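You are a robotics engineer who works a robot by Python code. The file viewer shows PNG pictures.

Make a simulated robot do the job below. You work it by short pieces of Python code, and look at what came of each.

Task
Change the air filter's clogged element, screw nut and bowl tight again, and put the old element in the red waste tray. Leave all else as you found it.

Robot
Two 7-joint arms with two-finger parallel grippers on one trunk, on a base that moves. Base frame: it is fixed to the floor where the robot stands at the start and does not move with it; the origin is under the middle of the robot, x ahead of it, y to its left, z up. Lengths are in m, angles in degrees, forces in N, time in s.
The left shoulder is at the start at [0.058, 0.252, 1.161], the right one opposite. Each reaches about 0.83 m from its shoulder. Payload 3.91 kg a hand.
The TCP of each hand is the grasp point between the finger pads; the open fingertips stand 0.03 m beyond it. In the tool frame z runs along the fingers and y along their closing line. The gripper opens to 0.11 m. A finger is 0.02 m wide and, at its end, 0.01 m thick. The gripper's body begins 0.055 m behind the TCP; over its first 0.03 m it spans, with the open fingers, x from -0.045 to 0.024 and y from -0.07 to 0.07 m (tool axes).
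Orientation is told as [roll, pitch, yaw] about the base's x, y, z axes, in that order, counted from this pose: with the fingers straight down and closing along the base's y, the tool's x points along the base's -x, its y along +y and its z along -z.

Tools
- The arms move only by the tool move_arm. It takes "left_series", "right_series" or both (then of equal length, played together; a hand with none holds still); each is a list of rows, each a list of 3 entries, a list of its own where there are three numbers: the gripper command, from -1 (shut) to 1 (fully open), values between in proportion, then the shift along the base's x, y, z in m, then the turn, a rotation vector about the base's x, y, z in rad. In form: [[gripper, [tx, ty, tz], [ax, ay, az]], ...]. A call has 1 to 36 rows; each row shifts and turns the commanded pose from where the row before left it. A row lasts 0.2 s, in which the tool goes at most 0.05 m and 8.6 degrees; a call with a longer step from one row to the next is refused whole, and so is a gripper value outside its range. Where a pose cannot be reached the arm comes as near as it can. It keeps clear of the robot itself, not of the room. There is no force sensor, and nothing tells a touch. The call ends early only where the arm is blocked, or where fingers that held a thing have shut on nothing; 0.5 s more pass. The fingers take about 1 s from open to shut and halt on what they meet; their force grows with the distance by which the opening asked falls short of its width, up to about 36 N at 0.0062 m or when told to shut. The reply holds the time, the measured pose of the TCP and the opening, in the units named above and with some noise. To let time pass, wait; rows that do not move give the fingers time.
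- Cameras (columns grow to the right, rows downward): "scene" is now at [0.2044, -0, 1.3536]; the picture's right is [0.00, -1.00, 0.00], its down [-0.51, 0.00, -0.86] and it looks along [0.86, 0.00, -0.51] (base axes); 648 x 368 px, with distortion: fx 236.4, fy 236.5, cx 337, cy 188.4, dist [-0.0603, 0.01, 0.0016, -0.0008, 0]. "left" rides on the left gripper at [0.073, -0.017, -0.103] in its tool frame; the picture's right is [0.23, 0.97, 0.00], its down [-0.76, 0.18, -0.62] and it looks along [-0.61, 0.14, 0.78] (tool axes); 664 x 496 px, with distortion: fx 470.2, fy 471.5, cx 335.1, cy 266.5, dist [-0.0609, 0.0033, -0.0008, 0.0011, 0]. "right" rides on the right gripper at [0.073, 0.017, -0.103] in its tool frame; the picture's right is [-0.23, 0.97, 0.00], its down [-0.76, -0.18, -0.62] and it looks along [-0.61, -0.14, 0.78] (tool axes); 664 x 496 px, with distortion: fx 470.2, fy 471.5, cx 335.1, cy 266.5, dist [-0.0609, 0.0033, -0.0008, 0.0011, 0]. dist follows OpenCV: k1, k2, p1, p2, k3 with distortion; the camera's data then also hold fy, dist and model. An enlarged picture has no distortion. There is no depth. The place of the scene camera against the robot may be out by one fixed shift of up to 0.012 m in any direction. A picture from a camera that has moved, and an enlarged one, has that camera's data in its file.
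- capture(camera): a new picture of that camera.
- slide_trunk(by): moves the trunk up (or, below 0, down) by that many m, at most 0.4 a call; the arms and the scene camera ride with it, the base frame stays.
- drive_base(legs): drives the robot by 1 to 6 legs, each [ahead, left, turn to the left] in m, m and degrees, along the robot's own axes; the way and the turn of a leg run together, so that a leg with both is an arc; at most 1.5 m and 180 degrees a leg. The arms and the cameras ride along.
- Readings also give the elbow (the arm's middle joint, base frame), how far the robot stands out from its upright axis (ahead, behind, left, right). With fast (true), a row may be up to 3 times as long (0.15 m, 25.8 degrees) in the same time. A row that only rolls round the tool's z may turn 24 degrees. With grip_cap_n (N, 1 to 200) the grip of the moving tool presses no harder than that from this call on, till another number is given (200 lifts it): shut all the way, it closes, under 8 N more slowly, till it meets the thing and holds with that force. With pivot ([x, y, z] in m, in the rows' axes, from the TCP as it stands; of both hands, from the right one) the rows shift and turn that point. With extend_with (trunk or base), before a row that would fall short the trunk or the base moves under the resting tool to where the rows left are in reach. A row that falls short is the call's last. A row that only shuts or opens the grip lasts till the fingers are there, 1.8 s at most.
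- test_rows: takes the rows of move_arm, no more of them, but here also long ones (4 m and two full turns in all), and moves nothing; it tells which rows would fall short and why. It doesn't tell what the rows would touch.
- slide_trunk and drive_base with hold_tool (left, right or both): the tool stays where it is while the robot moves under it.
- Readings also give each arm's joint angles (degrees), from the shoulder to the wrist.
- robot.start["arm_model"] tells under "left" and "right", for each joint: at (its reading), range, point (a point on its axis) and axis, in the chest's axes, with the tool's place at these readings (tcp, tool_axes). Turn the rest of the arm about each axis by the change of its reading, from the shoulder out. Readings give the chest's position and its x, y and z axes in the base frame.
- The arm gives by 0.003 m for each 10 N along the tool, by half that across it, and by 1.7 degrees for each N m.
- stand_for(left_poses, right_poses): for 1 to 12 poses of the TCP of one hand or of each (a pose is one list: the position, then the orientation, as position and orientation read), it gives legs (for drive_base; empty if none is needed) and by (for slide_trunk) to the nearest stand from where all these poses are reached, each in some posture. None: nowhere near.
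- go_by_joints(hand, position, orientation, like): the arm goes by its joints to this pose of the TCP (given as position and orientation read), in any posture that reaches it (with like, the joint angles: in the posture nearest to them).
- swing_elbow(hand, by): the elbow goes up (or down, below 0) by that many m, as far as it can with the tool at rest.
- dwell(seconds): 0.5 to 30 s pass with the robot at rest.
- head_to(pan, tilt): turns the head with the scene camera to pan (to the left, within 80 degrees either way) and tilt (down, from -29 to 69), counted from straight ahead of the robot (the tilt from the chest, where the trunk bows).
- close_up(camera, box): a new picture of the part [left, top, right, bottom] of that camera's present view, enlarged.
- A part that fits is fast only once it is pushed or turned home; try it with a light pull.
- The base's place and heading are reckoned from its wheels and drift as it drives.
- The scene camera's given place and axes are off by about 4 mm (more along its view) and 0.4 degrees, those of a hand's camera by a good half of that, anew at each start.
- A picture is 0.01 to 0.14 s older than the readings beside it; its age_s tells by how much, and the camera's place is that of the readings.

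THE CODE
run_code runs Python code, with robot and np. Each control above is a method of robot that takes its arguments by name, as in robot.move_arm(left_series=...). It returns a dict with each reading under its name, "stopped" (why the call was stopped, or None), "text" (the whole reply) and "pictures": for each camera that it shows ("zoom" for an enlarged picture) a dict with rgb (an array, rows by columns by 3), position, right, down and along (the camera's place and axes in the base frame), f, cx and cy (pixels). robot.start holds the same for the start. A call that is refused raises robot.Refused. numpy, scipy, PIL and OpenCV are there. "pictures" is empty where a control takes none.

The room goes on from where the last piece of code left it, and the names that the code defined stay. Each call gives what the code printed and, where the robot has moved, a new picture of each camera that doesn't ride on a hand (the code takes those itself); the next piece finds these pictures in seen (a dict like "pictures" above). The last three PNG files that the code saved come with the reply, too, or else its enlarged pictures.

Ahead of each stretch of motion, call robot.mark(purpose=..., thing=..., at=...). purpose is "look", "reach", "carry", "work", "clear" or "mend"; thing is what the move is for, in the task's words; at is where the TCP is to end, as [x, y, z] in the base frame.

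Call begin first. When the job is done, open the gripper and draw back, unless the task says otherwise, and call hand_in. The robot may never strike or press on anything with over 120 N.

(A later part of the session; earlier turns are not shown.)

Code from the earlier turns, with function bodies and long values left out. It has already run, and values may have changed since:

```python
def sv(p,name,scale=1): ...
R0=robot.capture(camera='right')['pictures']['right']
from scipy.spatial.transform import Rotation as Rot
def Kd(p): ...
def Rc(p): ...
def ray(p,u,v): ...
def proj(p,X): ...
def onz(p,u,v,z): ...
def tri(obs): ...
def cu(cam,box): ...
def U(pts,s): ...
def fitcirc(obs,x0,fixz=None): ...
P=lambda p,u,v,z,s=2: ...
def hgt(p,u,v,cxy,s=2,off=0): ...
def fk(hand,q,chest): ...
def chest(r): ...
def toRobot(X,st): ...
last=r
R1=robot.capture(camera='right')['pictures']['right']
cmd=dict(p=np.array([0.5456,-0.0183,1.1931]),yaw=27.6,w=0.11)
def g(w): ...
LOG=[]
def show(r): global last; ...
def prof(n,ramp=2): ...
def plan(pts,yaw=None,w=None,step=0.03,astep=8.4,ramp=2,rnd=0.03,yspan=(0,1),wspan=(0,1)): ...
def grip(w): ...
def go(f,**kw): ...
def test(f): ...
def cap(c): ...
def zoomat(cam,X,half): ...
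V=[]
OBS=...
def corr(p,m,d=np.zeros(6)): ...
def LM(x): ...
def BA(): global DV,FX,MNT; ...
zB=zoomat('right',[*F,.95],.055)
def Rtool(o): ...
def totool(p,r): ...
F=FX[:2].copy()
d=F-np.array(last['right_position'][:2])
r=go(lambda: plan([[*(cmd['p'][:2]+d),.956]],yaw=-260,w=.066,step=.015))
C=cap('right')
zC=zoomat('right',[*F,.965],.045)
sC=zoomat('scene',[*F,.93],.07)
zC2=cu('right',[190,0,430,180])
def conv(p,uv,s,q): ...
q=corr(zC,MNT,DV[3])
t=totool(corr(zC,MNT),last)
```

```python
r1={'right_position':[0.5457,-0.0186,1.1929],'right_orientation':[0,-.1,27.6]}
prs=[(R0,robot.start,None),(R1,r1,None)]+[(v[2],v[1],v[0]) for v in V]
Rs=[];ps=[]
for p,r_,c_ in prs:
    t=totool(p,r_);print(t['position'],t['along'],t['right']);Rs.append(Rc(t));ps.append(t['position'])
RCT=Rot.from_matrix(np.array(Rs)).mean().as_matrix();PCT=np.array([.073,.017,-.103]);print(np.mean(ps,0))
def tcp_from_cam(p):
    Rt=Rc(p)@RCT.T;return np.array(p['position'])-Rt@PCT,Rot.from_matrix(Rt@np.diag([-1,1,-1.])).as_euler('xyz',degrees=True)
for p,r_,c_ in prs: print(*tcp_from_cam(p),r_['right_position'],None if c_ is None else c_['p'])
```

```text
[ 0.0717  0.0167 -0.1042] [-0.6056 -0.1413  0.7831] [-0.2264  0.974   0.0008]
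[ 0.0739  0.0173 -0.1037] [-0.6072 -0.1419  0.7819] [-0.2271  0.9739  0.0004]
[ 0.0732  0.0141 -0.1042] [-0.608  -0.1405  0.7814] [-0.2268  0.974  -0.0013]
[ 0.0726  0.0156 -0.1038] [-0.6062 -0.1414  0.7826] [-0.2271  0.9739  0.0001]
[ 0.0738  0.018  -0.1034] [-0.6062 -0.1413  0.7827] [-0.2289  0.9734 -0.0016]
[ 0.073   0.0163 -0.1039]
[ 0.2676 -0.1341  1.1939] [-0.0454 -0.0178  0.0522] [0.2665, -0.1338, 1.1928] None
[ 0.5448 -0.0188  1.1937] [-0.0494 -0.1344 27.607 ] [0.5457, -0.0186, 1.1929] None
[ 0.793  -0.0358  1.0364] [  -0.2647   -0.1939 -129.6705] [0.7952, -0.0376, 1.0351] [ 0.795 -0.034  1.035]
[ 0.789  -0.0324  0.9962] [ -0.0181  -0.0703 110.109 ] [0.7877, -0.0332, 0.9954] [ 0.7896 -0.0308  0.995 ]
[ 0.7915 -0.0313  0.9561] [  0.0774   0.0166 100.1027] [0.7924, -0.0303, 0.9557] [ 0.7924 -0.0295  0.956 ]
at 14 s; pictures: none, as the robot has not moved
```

```python
def state(tag=''):
    p=cap('right');t,o=tcp_from_cam(p);print(tag,'camTCP',t,np.round(o,2),'minus cmd mm',np.round((t-cmd['p'])*1e3,1),'dyaw',round((o[2]-cmd['yaw']+180)%360-180,2));return p
AX=cmd['p'][:2]+np.array([-.0008,-.0009])
r=go(lambda: plan([[*AX,.956]],w=.058)+grip(0))
D=state();zD=cu('right',[190,0,430,180]);sD=zoomat('scene',[*F,.93],.07)
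BOWL0=(dict(cmd),D,zD,sD)
sv(D,'a.png',1.5);sv(zD,'b.png',2)
```

```text
2 rows
t 14.6 stopped None pos [0.7919, -0.0305, 0.9556] ori [0.1, 0.0, 100.2] w 0.051
   cmd [ 0.7916 -0.0304  0.956 ] -260 err mm [ 0.3 -0.1 -0.4] dyaw 0.2 q [124.2, 51.7, -104.2, 109.0, -86.4, 81.8, 163.5] elbow [0.7273, -0.3286, 1.1883] chest [0.2821, -0.005, 1.167]
   !! right joints allow a turn about the tool's z of: [10.0, -330.0]
 camTCP [ 0.7909 -0.0315  0.956 ] [  0.1    0.01 100.12] minus cmd mm [-0.6 -1.1 -0. ] dyaw 0.12
at 15 s; pictures: scene, a.png, b.png
```

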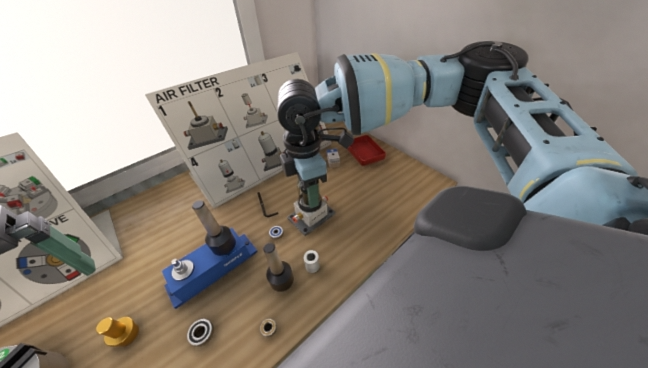

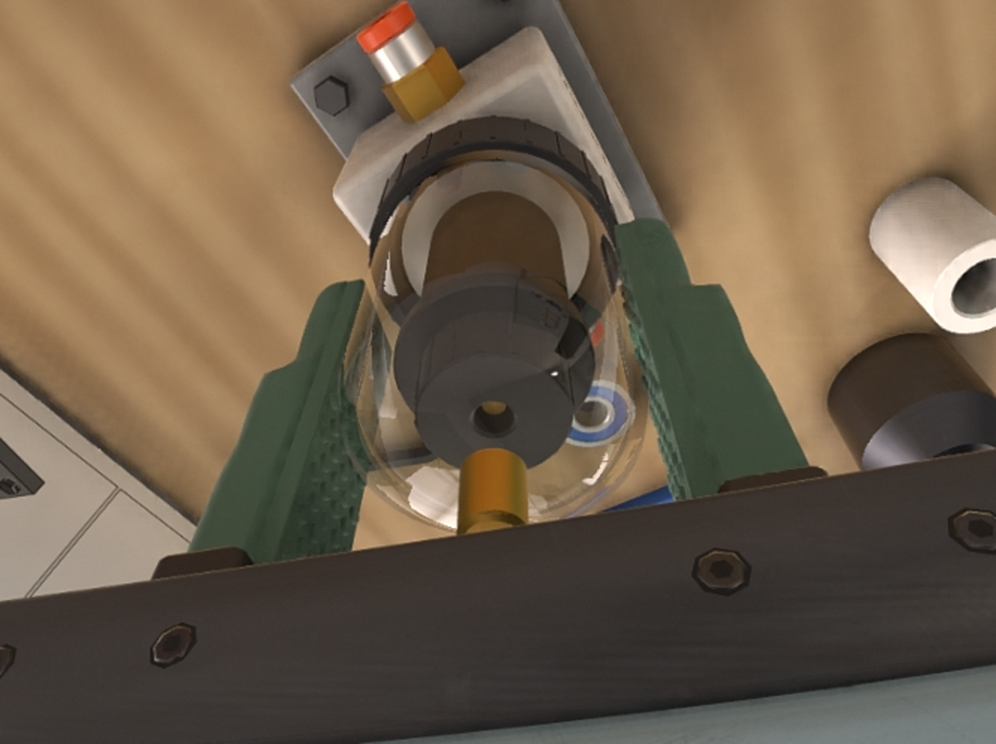

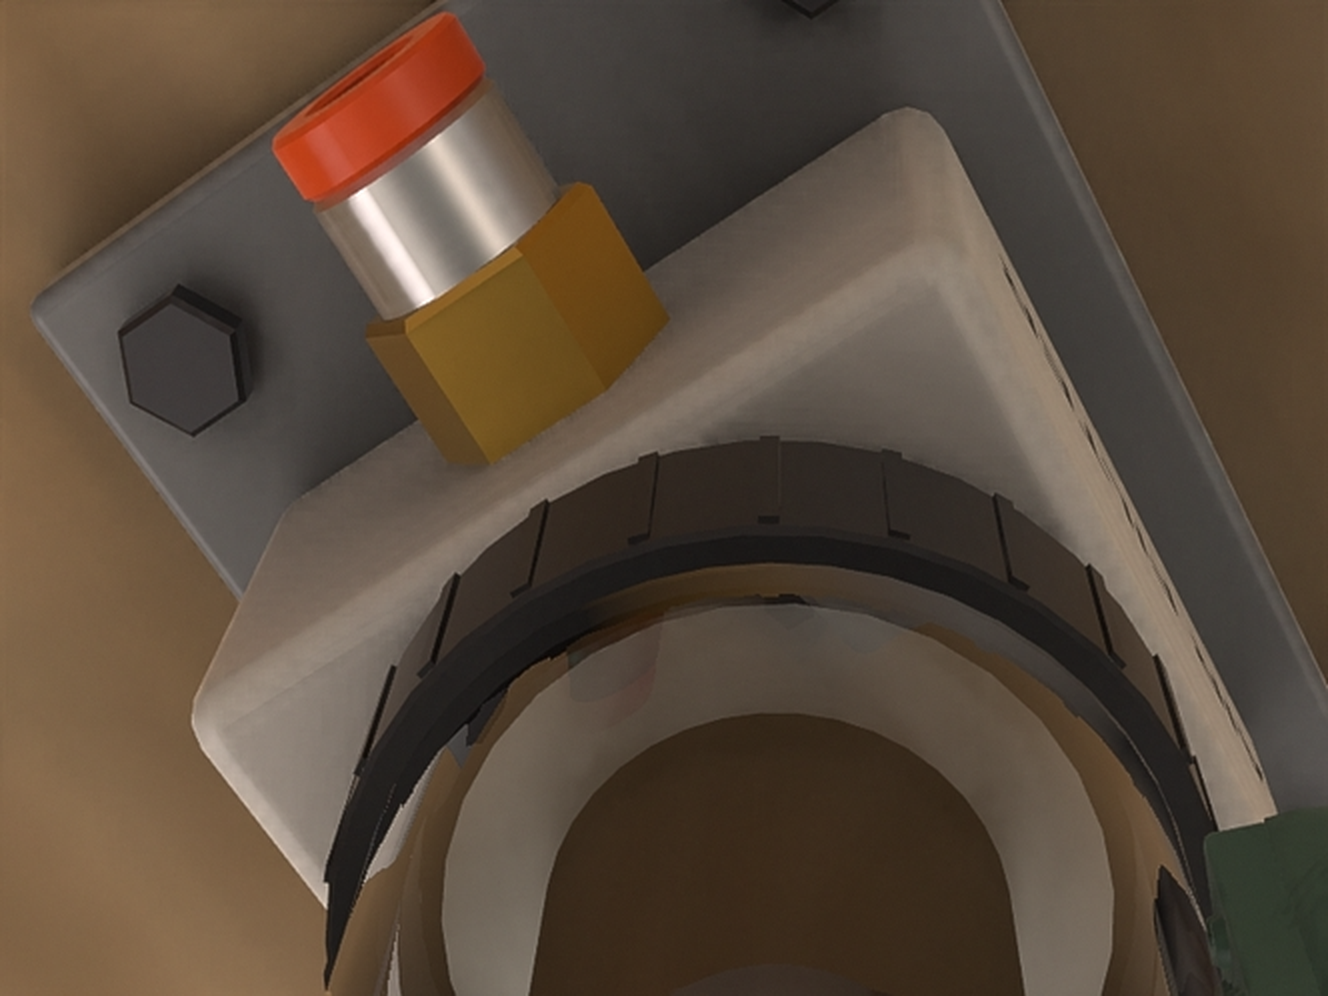

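```python
robot.mark(purpose='work',thing="bowl (unscrew)",at=[float(AX[0]),float(AX[1]),.958])
r=go(lambda: plan([[*AX,.957]],yaw=-80,ramp=3))
E=state();zE=cu('right',[190,0,430,180]);sE=zoomat('scene',[*F,.93],.07)
sv(E,'a.png',1.5);sv(zE,'b.png',2);sv(sE,'c.png',2)
```

```text
25 rows
t 19.9 stopped None pos [0.7911, -0.0329, 0.9569] ori [0.1, 0.0, -79.9] w 0.051
   cmd [ 0.7916 -0.0304  0.957 ] -80 err mm [-0.5 -2.5 -0.1] dyaw 0.1 q [121.0, 52.2, -101.0, 108.9, -88.1, 83.3, -16.2] elbow [0.7276, -0.3327, 1.1784] chest [0.2804, -0.0052, 1.1704]
   !! right joints allow a turn about the tool's z of: [190.0, -150.0]
 camTCP [ 0.7921 -0.0332  0.958 ] [  0.19  -0.09 -79.88] minus cmd mm [ 0.5 -2.9  1. ] dyaw 0.12
at 20 s; pictures: scene, a.png, b.png, c.png
```

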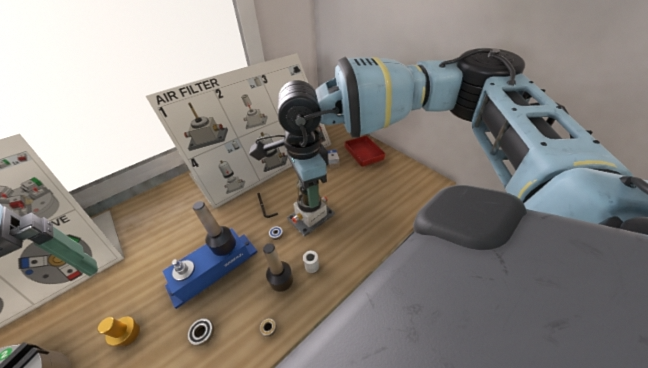

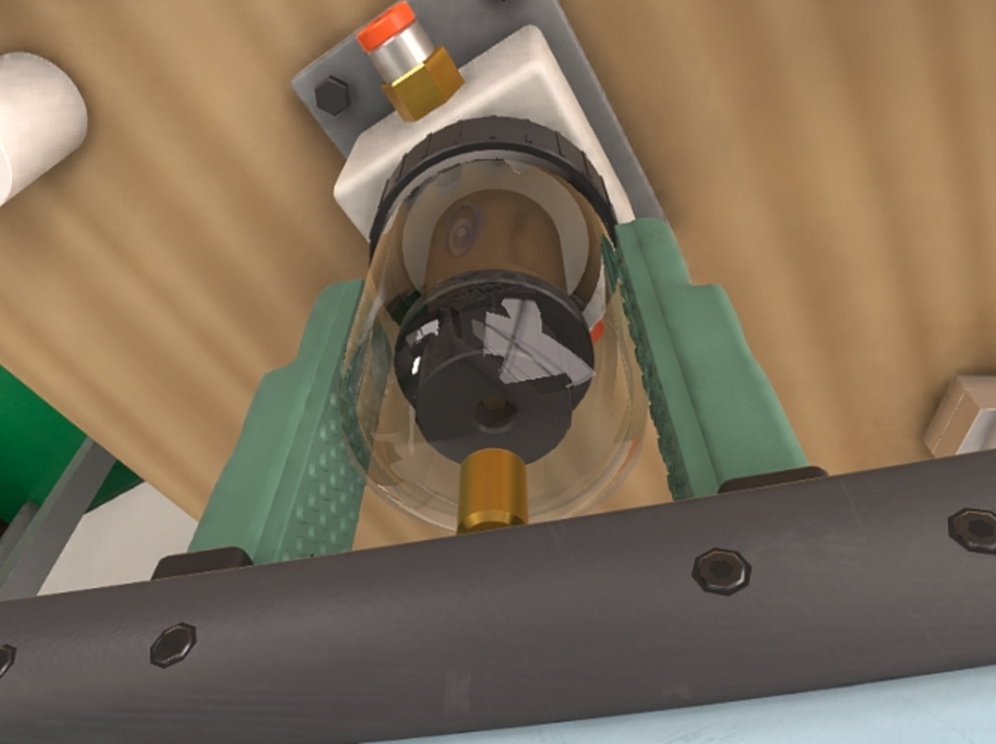

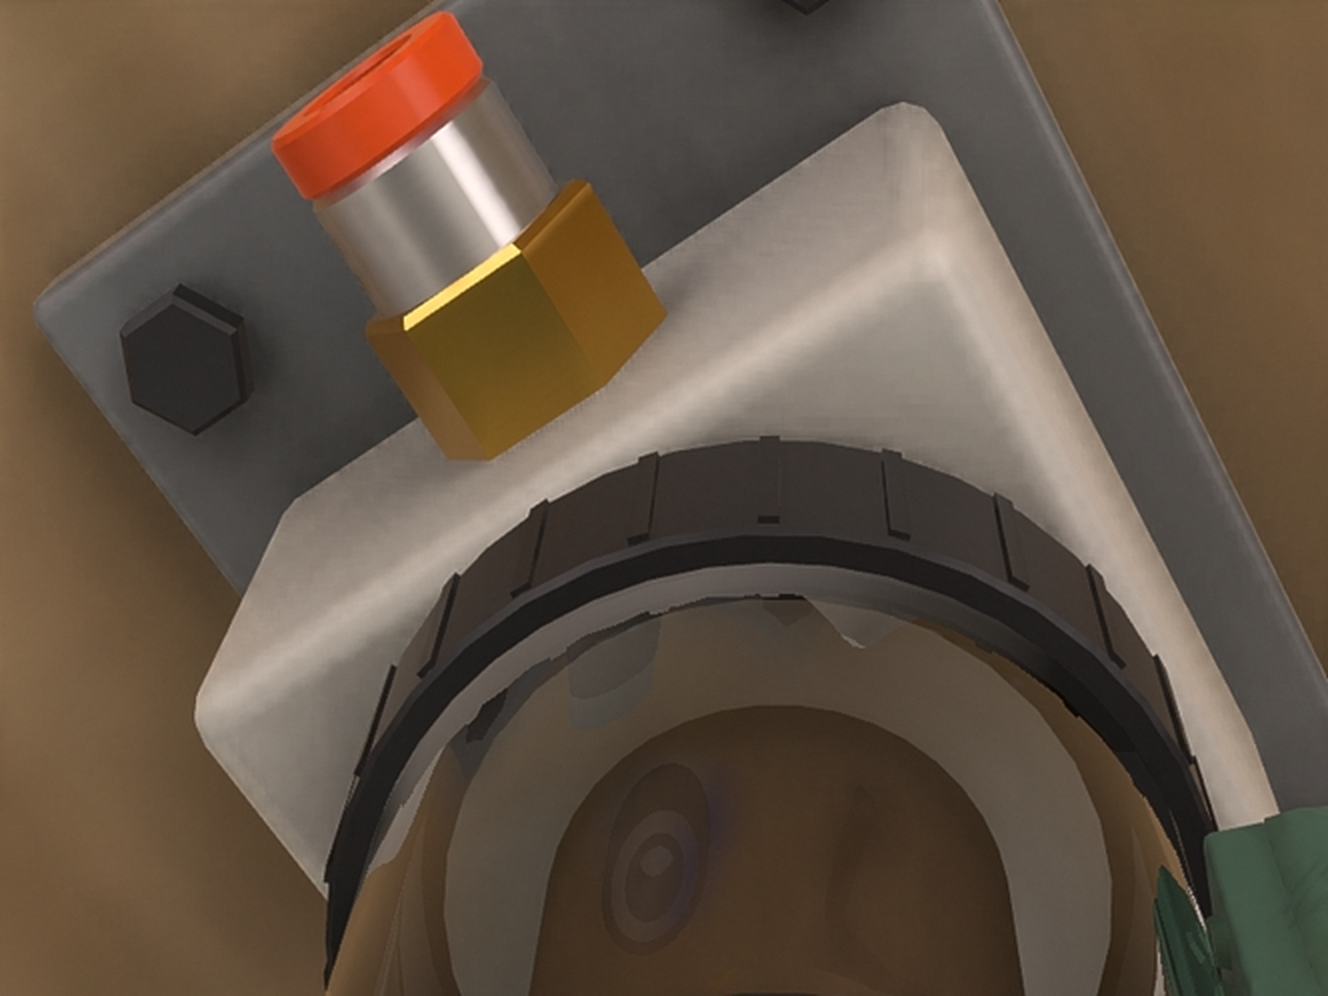

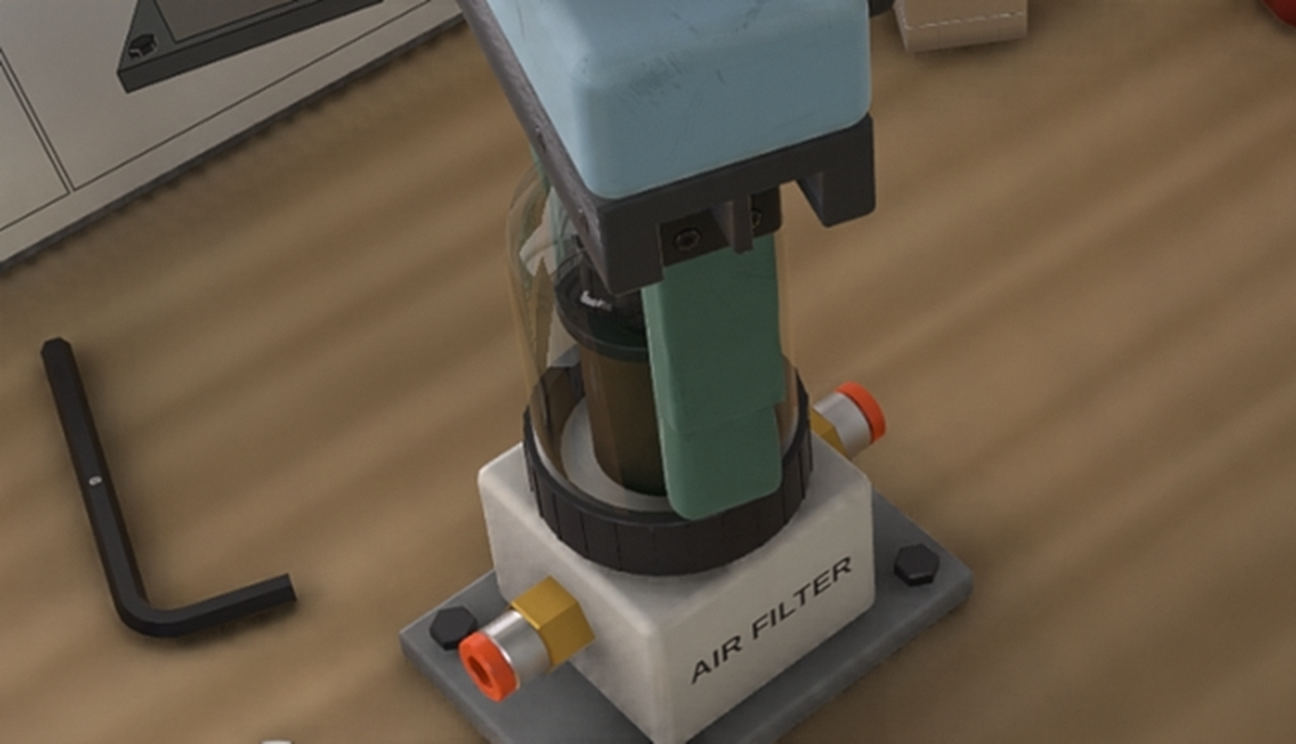

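```python
try:
    r=go(lambda: plan([[*AX,.960]],yaw=65,ramp=2,astep=14))
except Exception as e:
    r=go(lambda: plan([[*AX,.960]],yaw=65,ramp=2))
E2=state();zE2=cu('right',[190,0,430,180])
sv(E2,'a.png',1.5);sv(zE2,'b.png',2)
```

```text
13 rows
t 22.9 stopped None pos [0.7915, -0.0309, 0.9568] ori [0.0, 0.0, 65.2] w 0.051
   cmd [ 0.7916 -0.0304  0.96  ] 65 err mm [-0.1 -0.5 -3.2] dyaw 0.2 q [120.7, 52.3, -99.7, 109.0, -87.9, 84.1, -161.2] elbow [0.7308, -0.3333, 1.1763] chest [0.2821, -0.0052, 1.1679]
   !! right joints allow a turn about the tool's z of: [330.0, -10.0]
 camTCP [ 0.7912 -0.0312  0.9607] [ 0.07 -0.11 65.13] minus cmd mm [-0.4 -0.8  0.7] dyaw 0.13
at 23 s; pictures: scene, a.png, b.png
```

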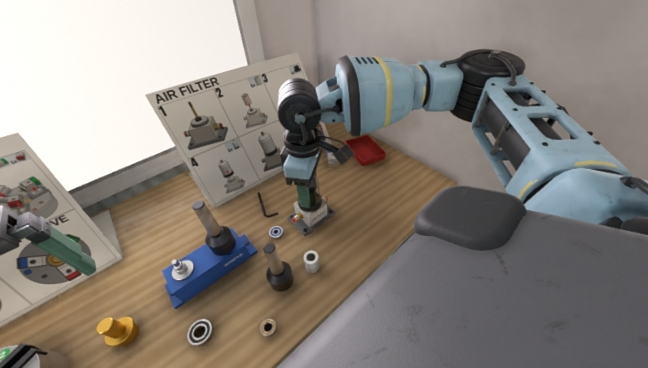

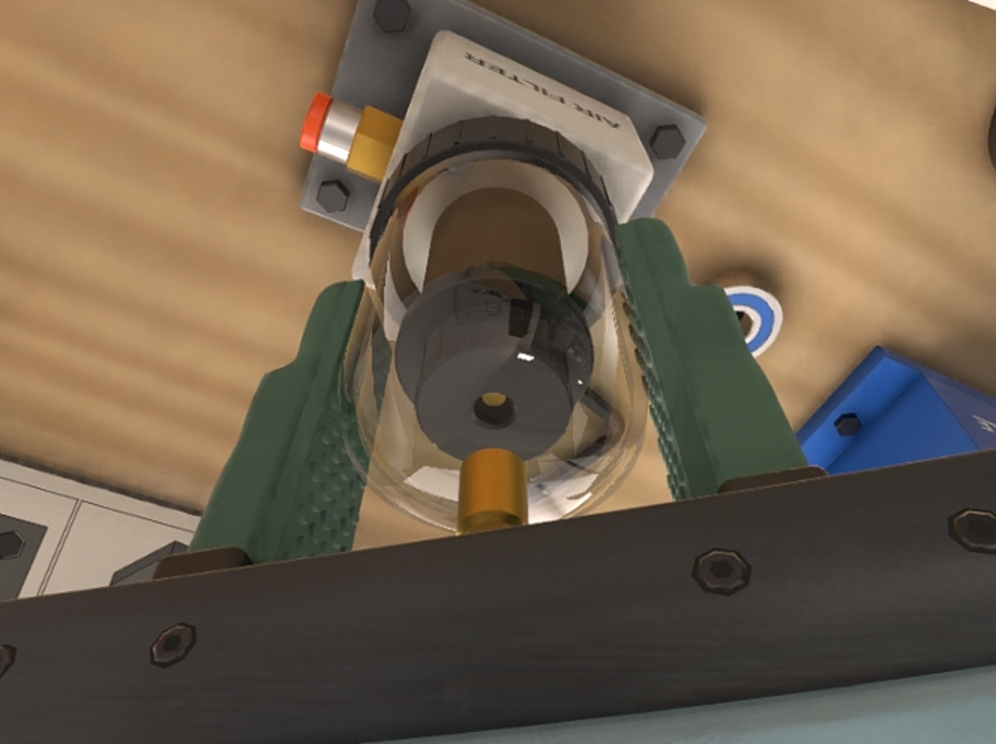

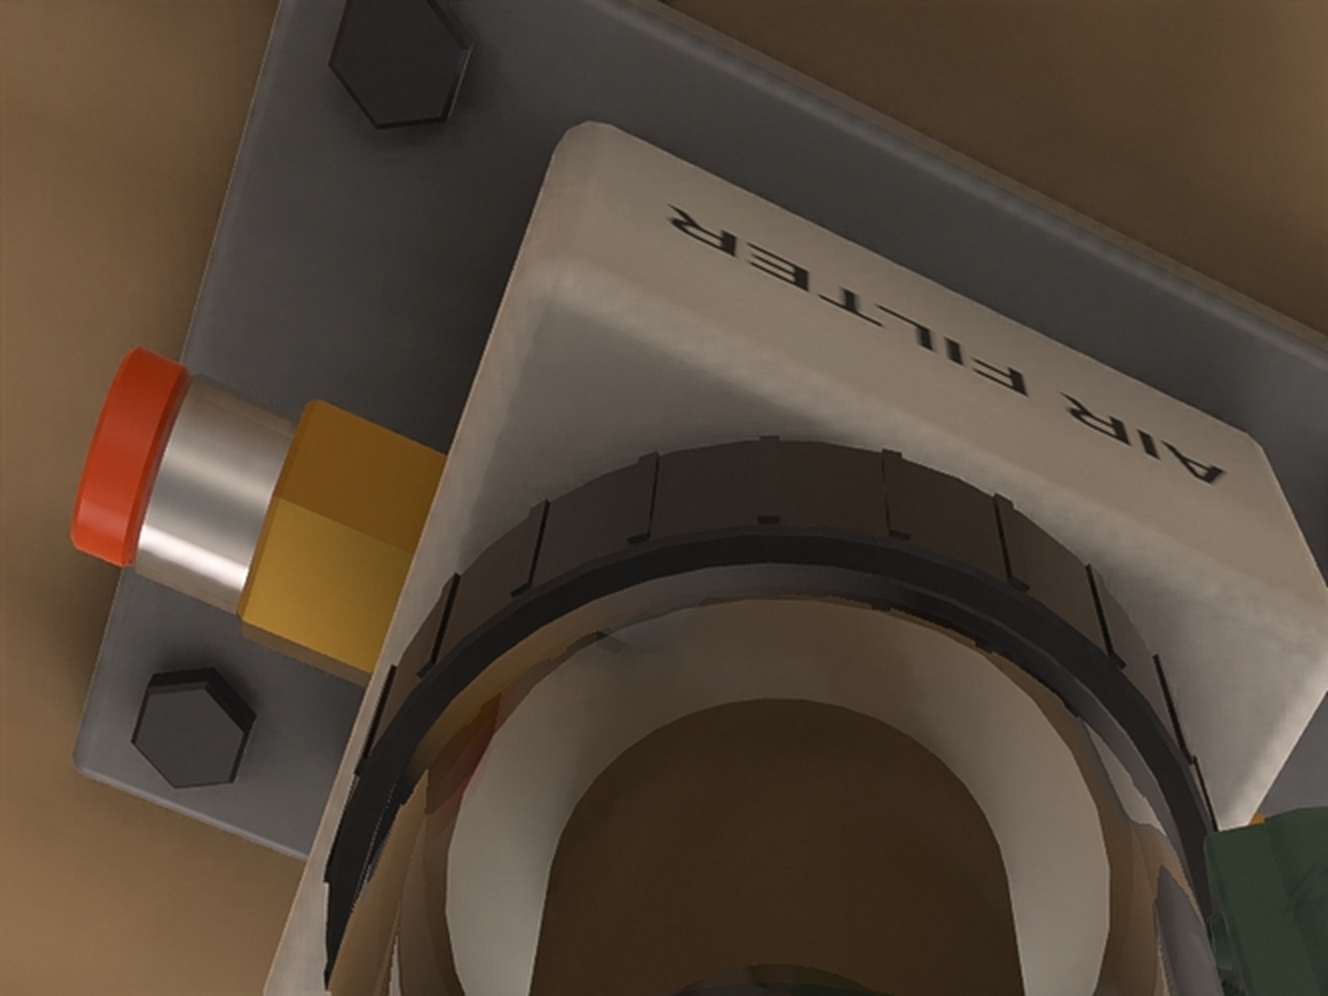

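```python
robot.mark(purpose='work',thing="bowl (unscrew)",at=[float(AX[0]),float(AX[1]),.963])
r=go(lambda: grip(.066)+plan([[*AX,.9583]],yaw=-258,ramp=2,astep=22)+grip(0))
E3=state();zE3=cu('right',[190,0,430,180])
r=go(lambda: plan([[*AX,.963]],yaw=67,ramp=2,astep=14))
E4=state();zE4=cu('right',[190,0,430,180])
sv(zE3,'a.png',2);sv(zE4,'b.png',2);sv(E4,'c.png',1.5)
```

```text
19 rows
t 28.1 stopped None pos [0.7911, -0.0311, 0.9565] ori [0.0, 0.0, 102.0] w 0.0511
   cmd [ 0.7916 -0.0304  0.9583] -258 err mm [-0.5 -0.7 -1.8] dyaw 0.0 q [122.2, 51.6, -103.5, 108.5, -87.2, 81.8, 161.6] elbow [0.7289, -0.3294, 1.1925] chest [0.2798, -0.0063, 1.1729]
   !! right joints allow a turn about the tool's z of: [10.0, -330.0]
 camTCP [ 0.7901 -0.0314  0.9595] [  0.15  -0.07 102.  ] minus cmd mm [-1.5 -1.   1.2] dyaw -0.0
26 rows
t 33.7 stopped None pos [0.7911, -0.0315, 0.9603] ori [0.2, -0.1, 67.1] w 0.0511
   cmd [ 0.7916 -0.0304  0.963 ] 67 err mm [-0.5 -1.1 -2.7] dyaw 0.1 q [118.9, 52.2, -98.5, 108.6, -88.6, 84.5, -163.4] elbow [0.7285, -0.3336, 1.1782] chest [0.2806, -0.006, 1.1727]
   !! right joints allow a turn about the tool's z of: [330.0, 0.0]
 camTCP [ 0.7913 -0.0318  0.9617] [ 0.08 -0.1  67.01] minus cmd mm [-0.3 -1.4 -1.3] dyaw 0.01
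at 34 s; pictures: scene, a.png, b.png, c.png
```

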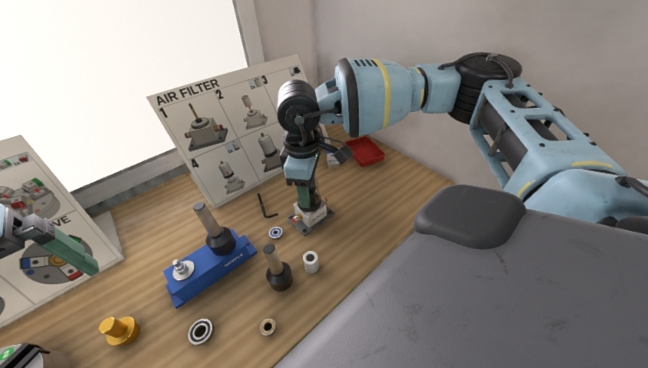

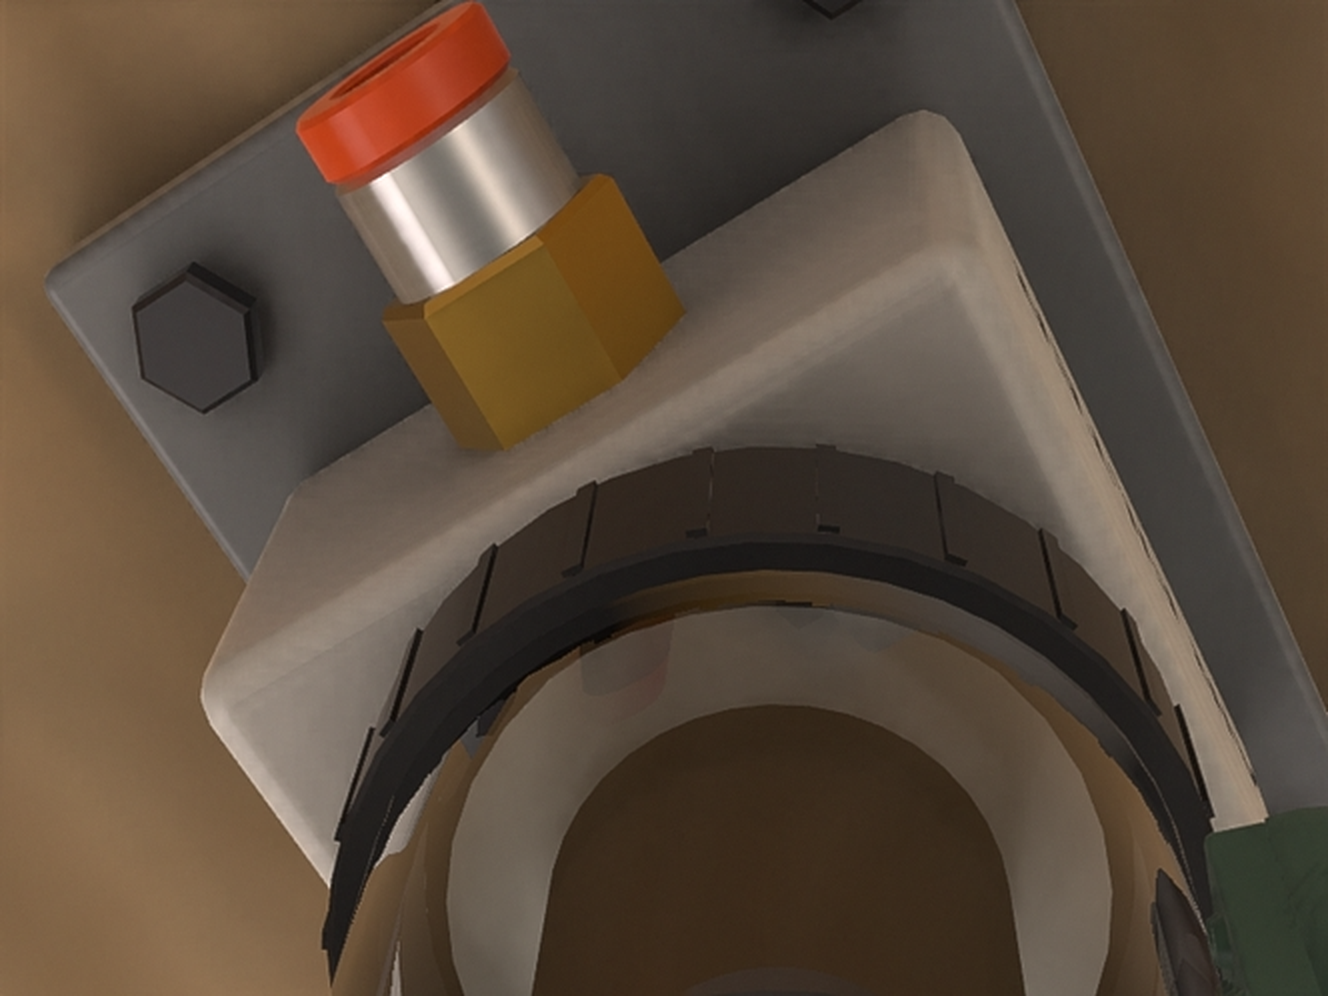

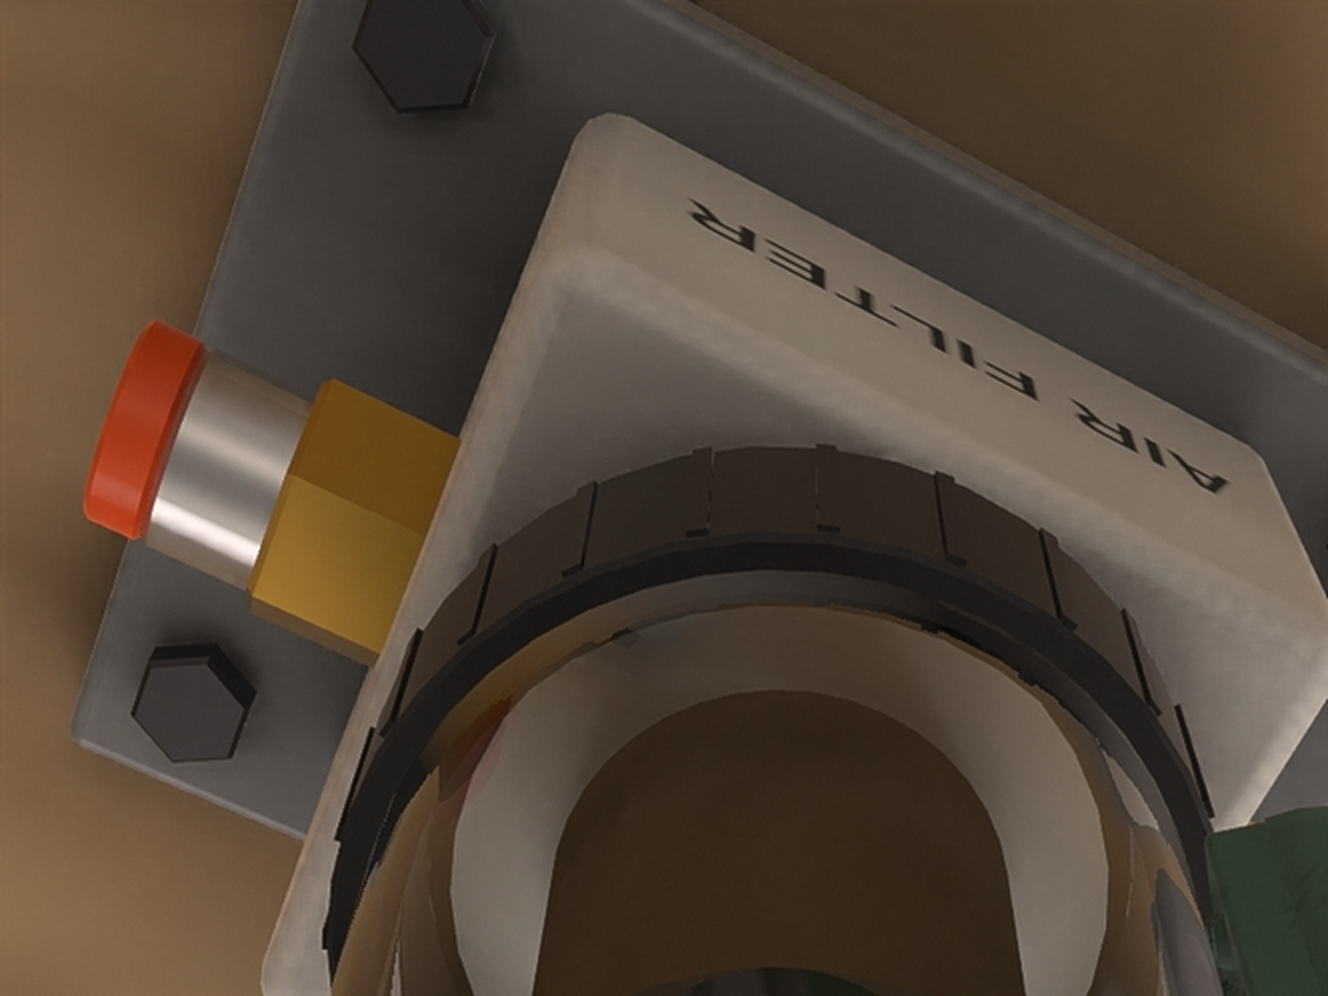

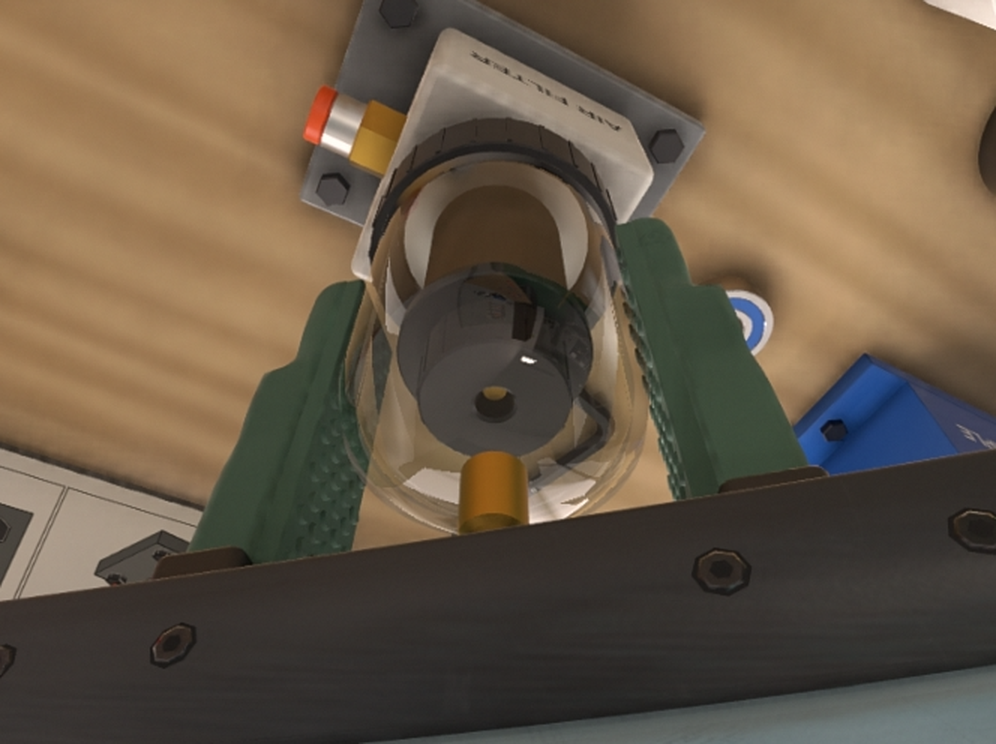

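```python
robot.mark(purpose='work',thing="bowl (unscrew)",at=[float(AX[0]),float(AX[1]),.966])
r=go(lambda: grip(.066)+plan([[*AX,.9608]],yaw=-258,ramp=2,astep=22)+grip(0))
E5=state();zE5=cu('right',[190,0,430,180])
r=go(lambda: plan([[*AX,.966]],yaw=65,ramp=2,astep=14))
E6=state();zE6=cu('right',[190,0,430,180])
sv(zE5,'a.png',2);sv(zE6,'b.png',2);sv(E6,'c.png',1.5)
```

```text
19 rows
t 38.9 stopped None pos [0.7907, -0.0313, 0.9603] ori [-0.1, -0.2, 101.8] w 0.0506
   cmd [ 0.7916 -0.0304  0.9608] -258 err mm [-0.9 -0.9 -0.5] dyaw -0.2 q [125.8, 51.7, -105.4, 109.2, -85.8, 81.4, 162.0] elbow [0.7275, -0.3292, 1.1924] chest [0.2816, -0.0035, 1.1658]
   !! right joints allow a turn about the tool's z of: [10.0, -330.0]
 camTCP [ 0.7909 -0.0312  0.9614] [ -0.18  -0.07 101.86] minus cmd mm [-0.6 -0.8  0.6] dyaw -0.14
26 rows
t 44.5 stopped None pos [0.7911, -0.0311, 0.9627] ori [0.0, -0.1, 65.3] w 0.0506
   cmd [ 0.7916 -0.0304  0.966 ] 65 err mm [-0.5 -0.7 -3.3] dyaw 0.3 q [119.0, 52.3, -98.2, 108.9, -88.6, 84.9, -161.4] elbow [0.7284, -0.3316, 1.1799] chest [0.281, -0.0047, 1.171]
   !! right joints allow a turn about the tool's z of: [330.0, -10.0]
 camTCP [ 0.7916 -0.0311  0.9644] [-0.13 -0.14 65.24] minus cmd mm [ 0.1 -0.7 -1.6] dyaw 0.24
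at 44 s; pictures: scene, a.png, b.png, c.png
```

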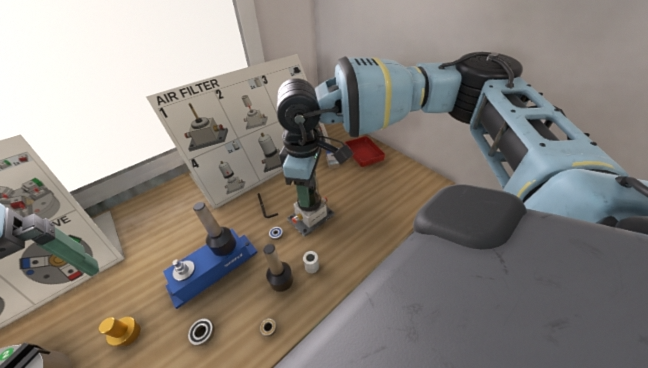

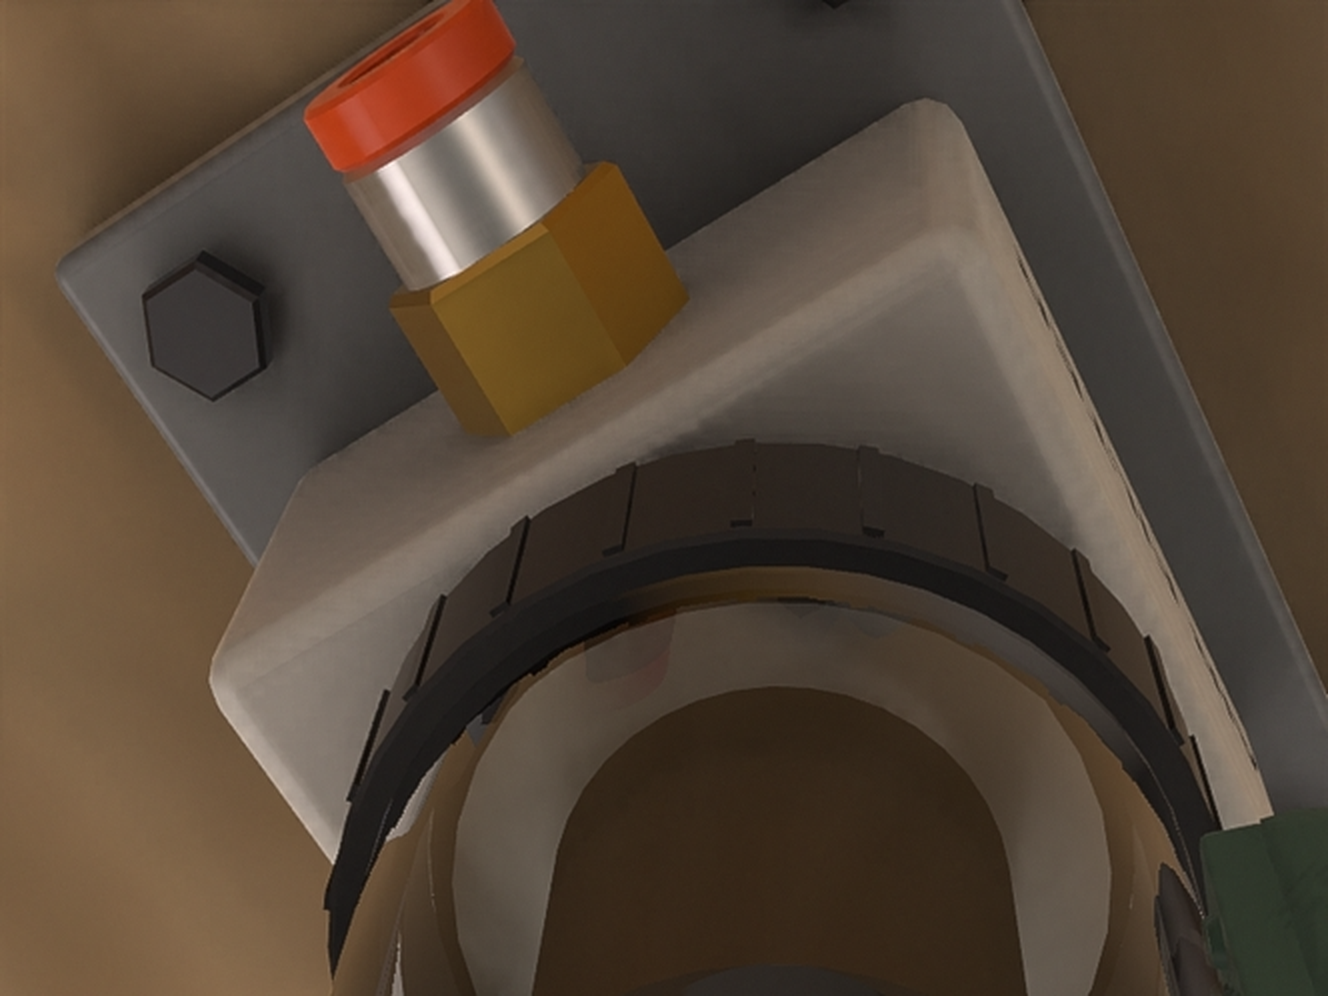

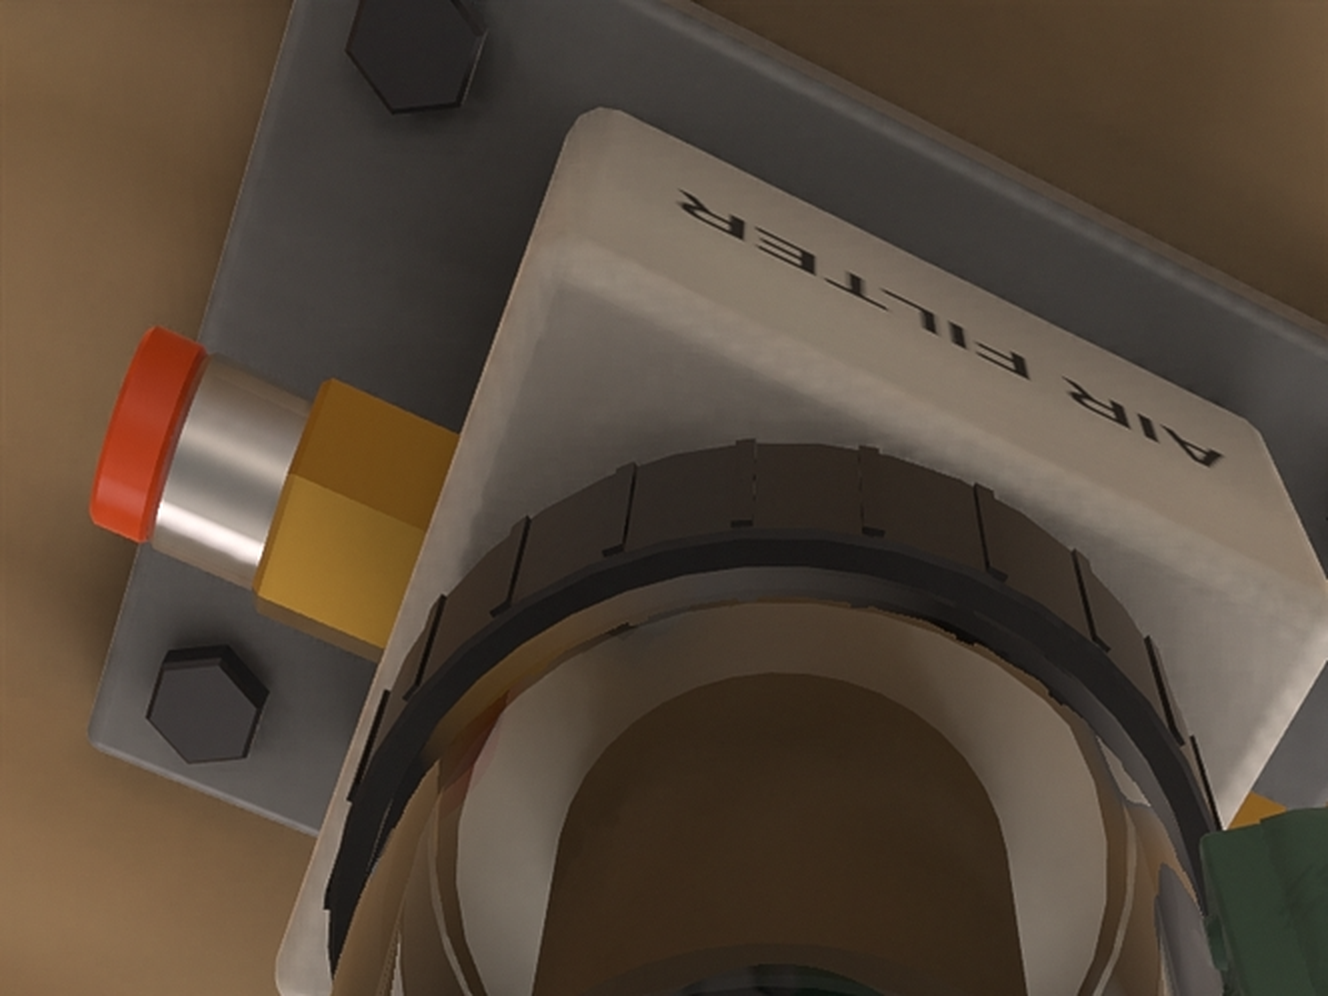

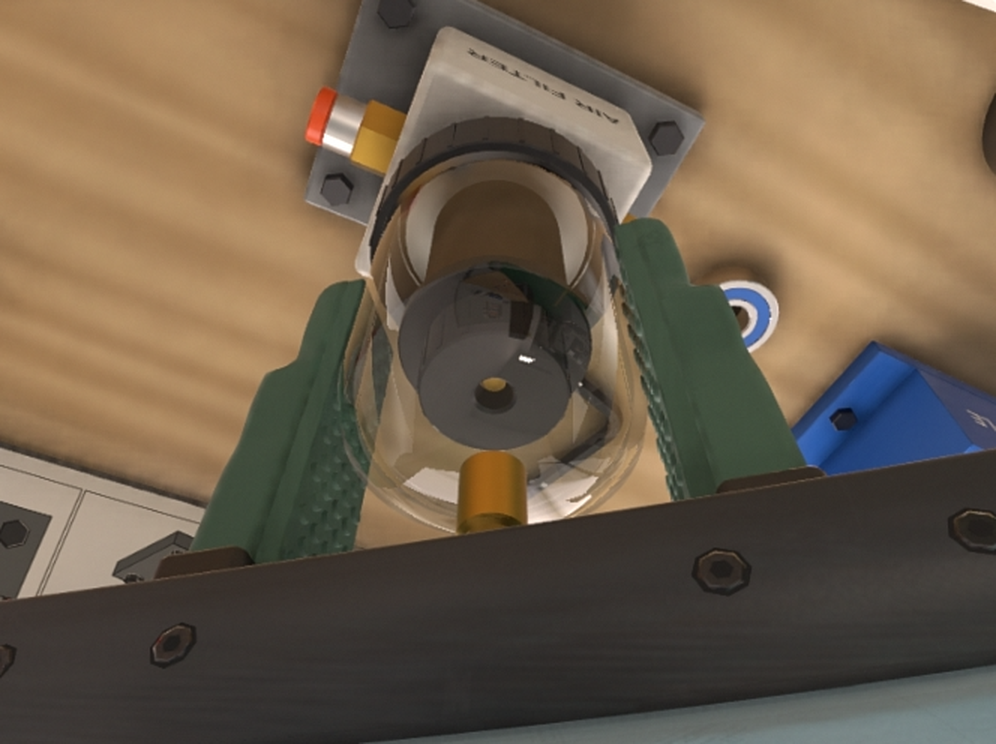

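```python
robot.mark(purpose='work',thing="bowl (unscrew)",at=[float(AX[0]),float(AX[1]),.968])
r=go(lambda: grip(.066)+plan([[*AX,.963]],yaw=-258,ramp=2,astep=22)+grip(0))
E7=state();zE7=cu('right',[190,0,430,180])
r=go(lambda: plan([[*AX,.967]],yaw=-98,ramp=2,astep=14))
E8=state();zE8=cu('right',[190,0,430,180])
sv(zE7,'a.png',2);sv(zE8,'b.png',2);sv(zoomat('scene',[*F,.93],.07),'c.png',2)
```

```text
19 rows
t 49.7 stopped None pos [0.7907, -0.0315, 0.9632] ori [-0.1, -0.2, 102.1] w 0.0512
   cmd [ 0.7916 -0.0304  0.963 ] -258 err mm [-0.9 -1.1  0.2] dyaw 0.1 q [124.7, 51.9, -104.3, 109.1, -86.1, 81.9, 161.6] elbow [0.728, -0.3305, 1.1926] chest [0.2816, -0.0048, 1.1681]
   !! right joints allow a turn about the tool's z of: [10.0, -330.0]
 camTCP [ 0.7909 -0.032   0.963 ] [ -0.11  -0.25 102.13] minus cmd mm [-0.7 -1.6  0. ] dyaw 0.13
14 rows
t 53.0 stopped None pos [0.7912, -0.0314, 0.965] ori [0.1, -0.3, -97.9] w 0.0512
   cmd [ 0.7916 -0.0304  0.967 ] -98 err mm [-0.4 -1.  -2. ] dyaw 0.1 q [124.0, 52.0, -102.0, 109.3, -86.3, 83.9, 1.9] elbow [0.7292, -0.3295, 1.1887] chest [0.2821, -0.0052, 1.1663]
   !! right joints allow a turn about the tool's z of: [170.0, -170.0]
 camTCP [ 0.7914 -0.0308  0.9673] [  0.15  -0.11 -97.86] minus cmd mm [-0.1 -0.4  0.3] dyaw 0.14
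at 53 s; pictures: scene, a.png, b.png, c.png
```

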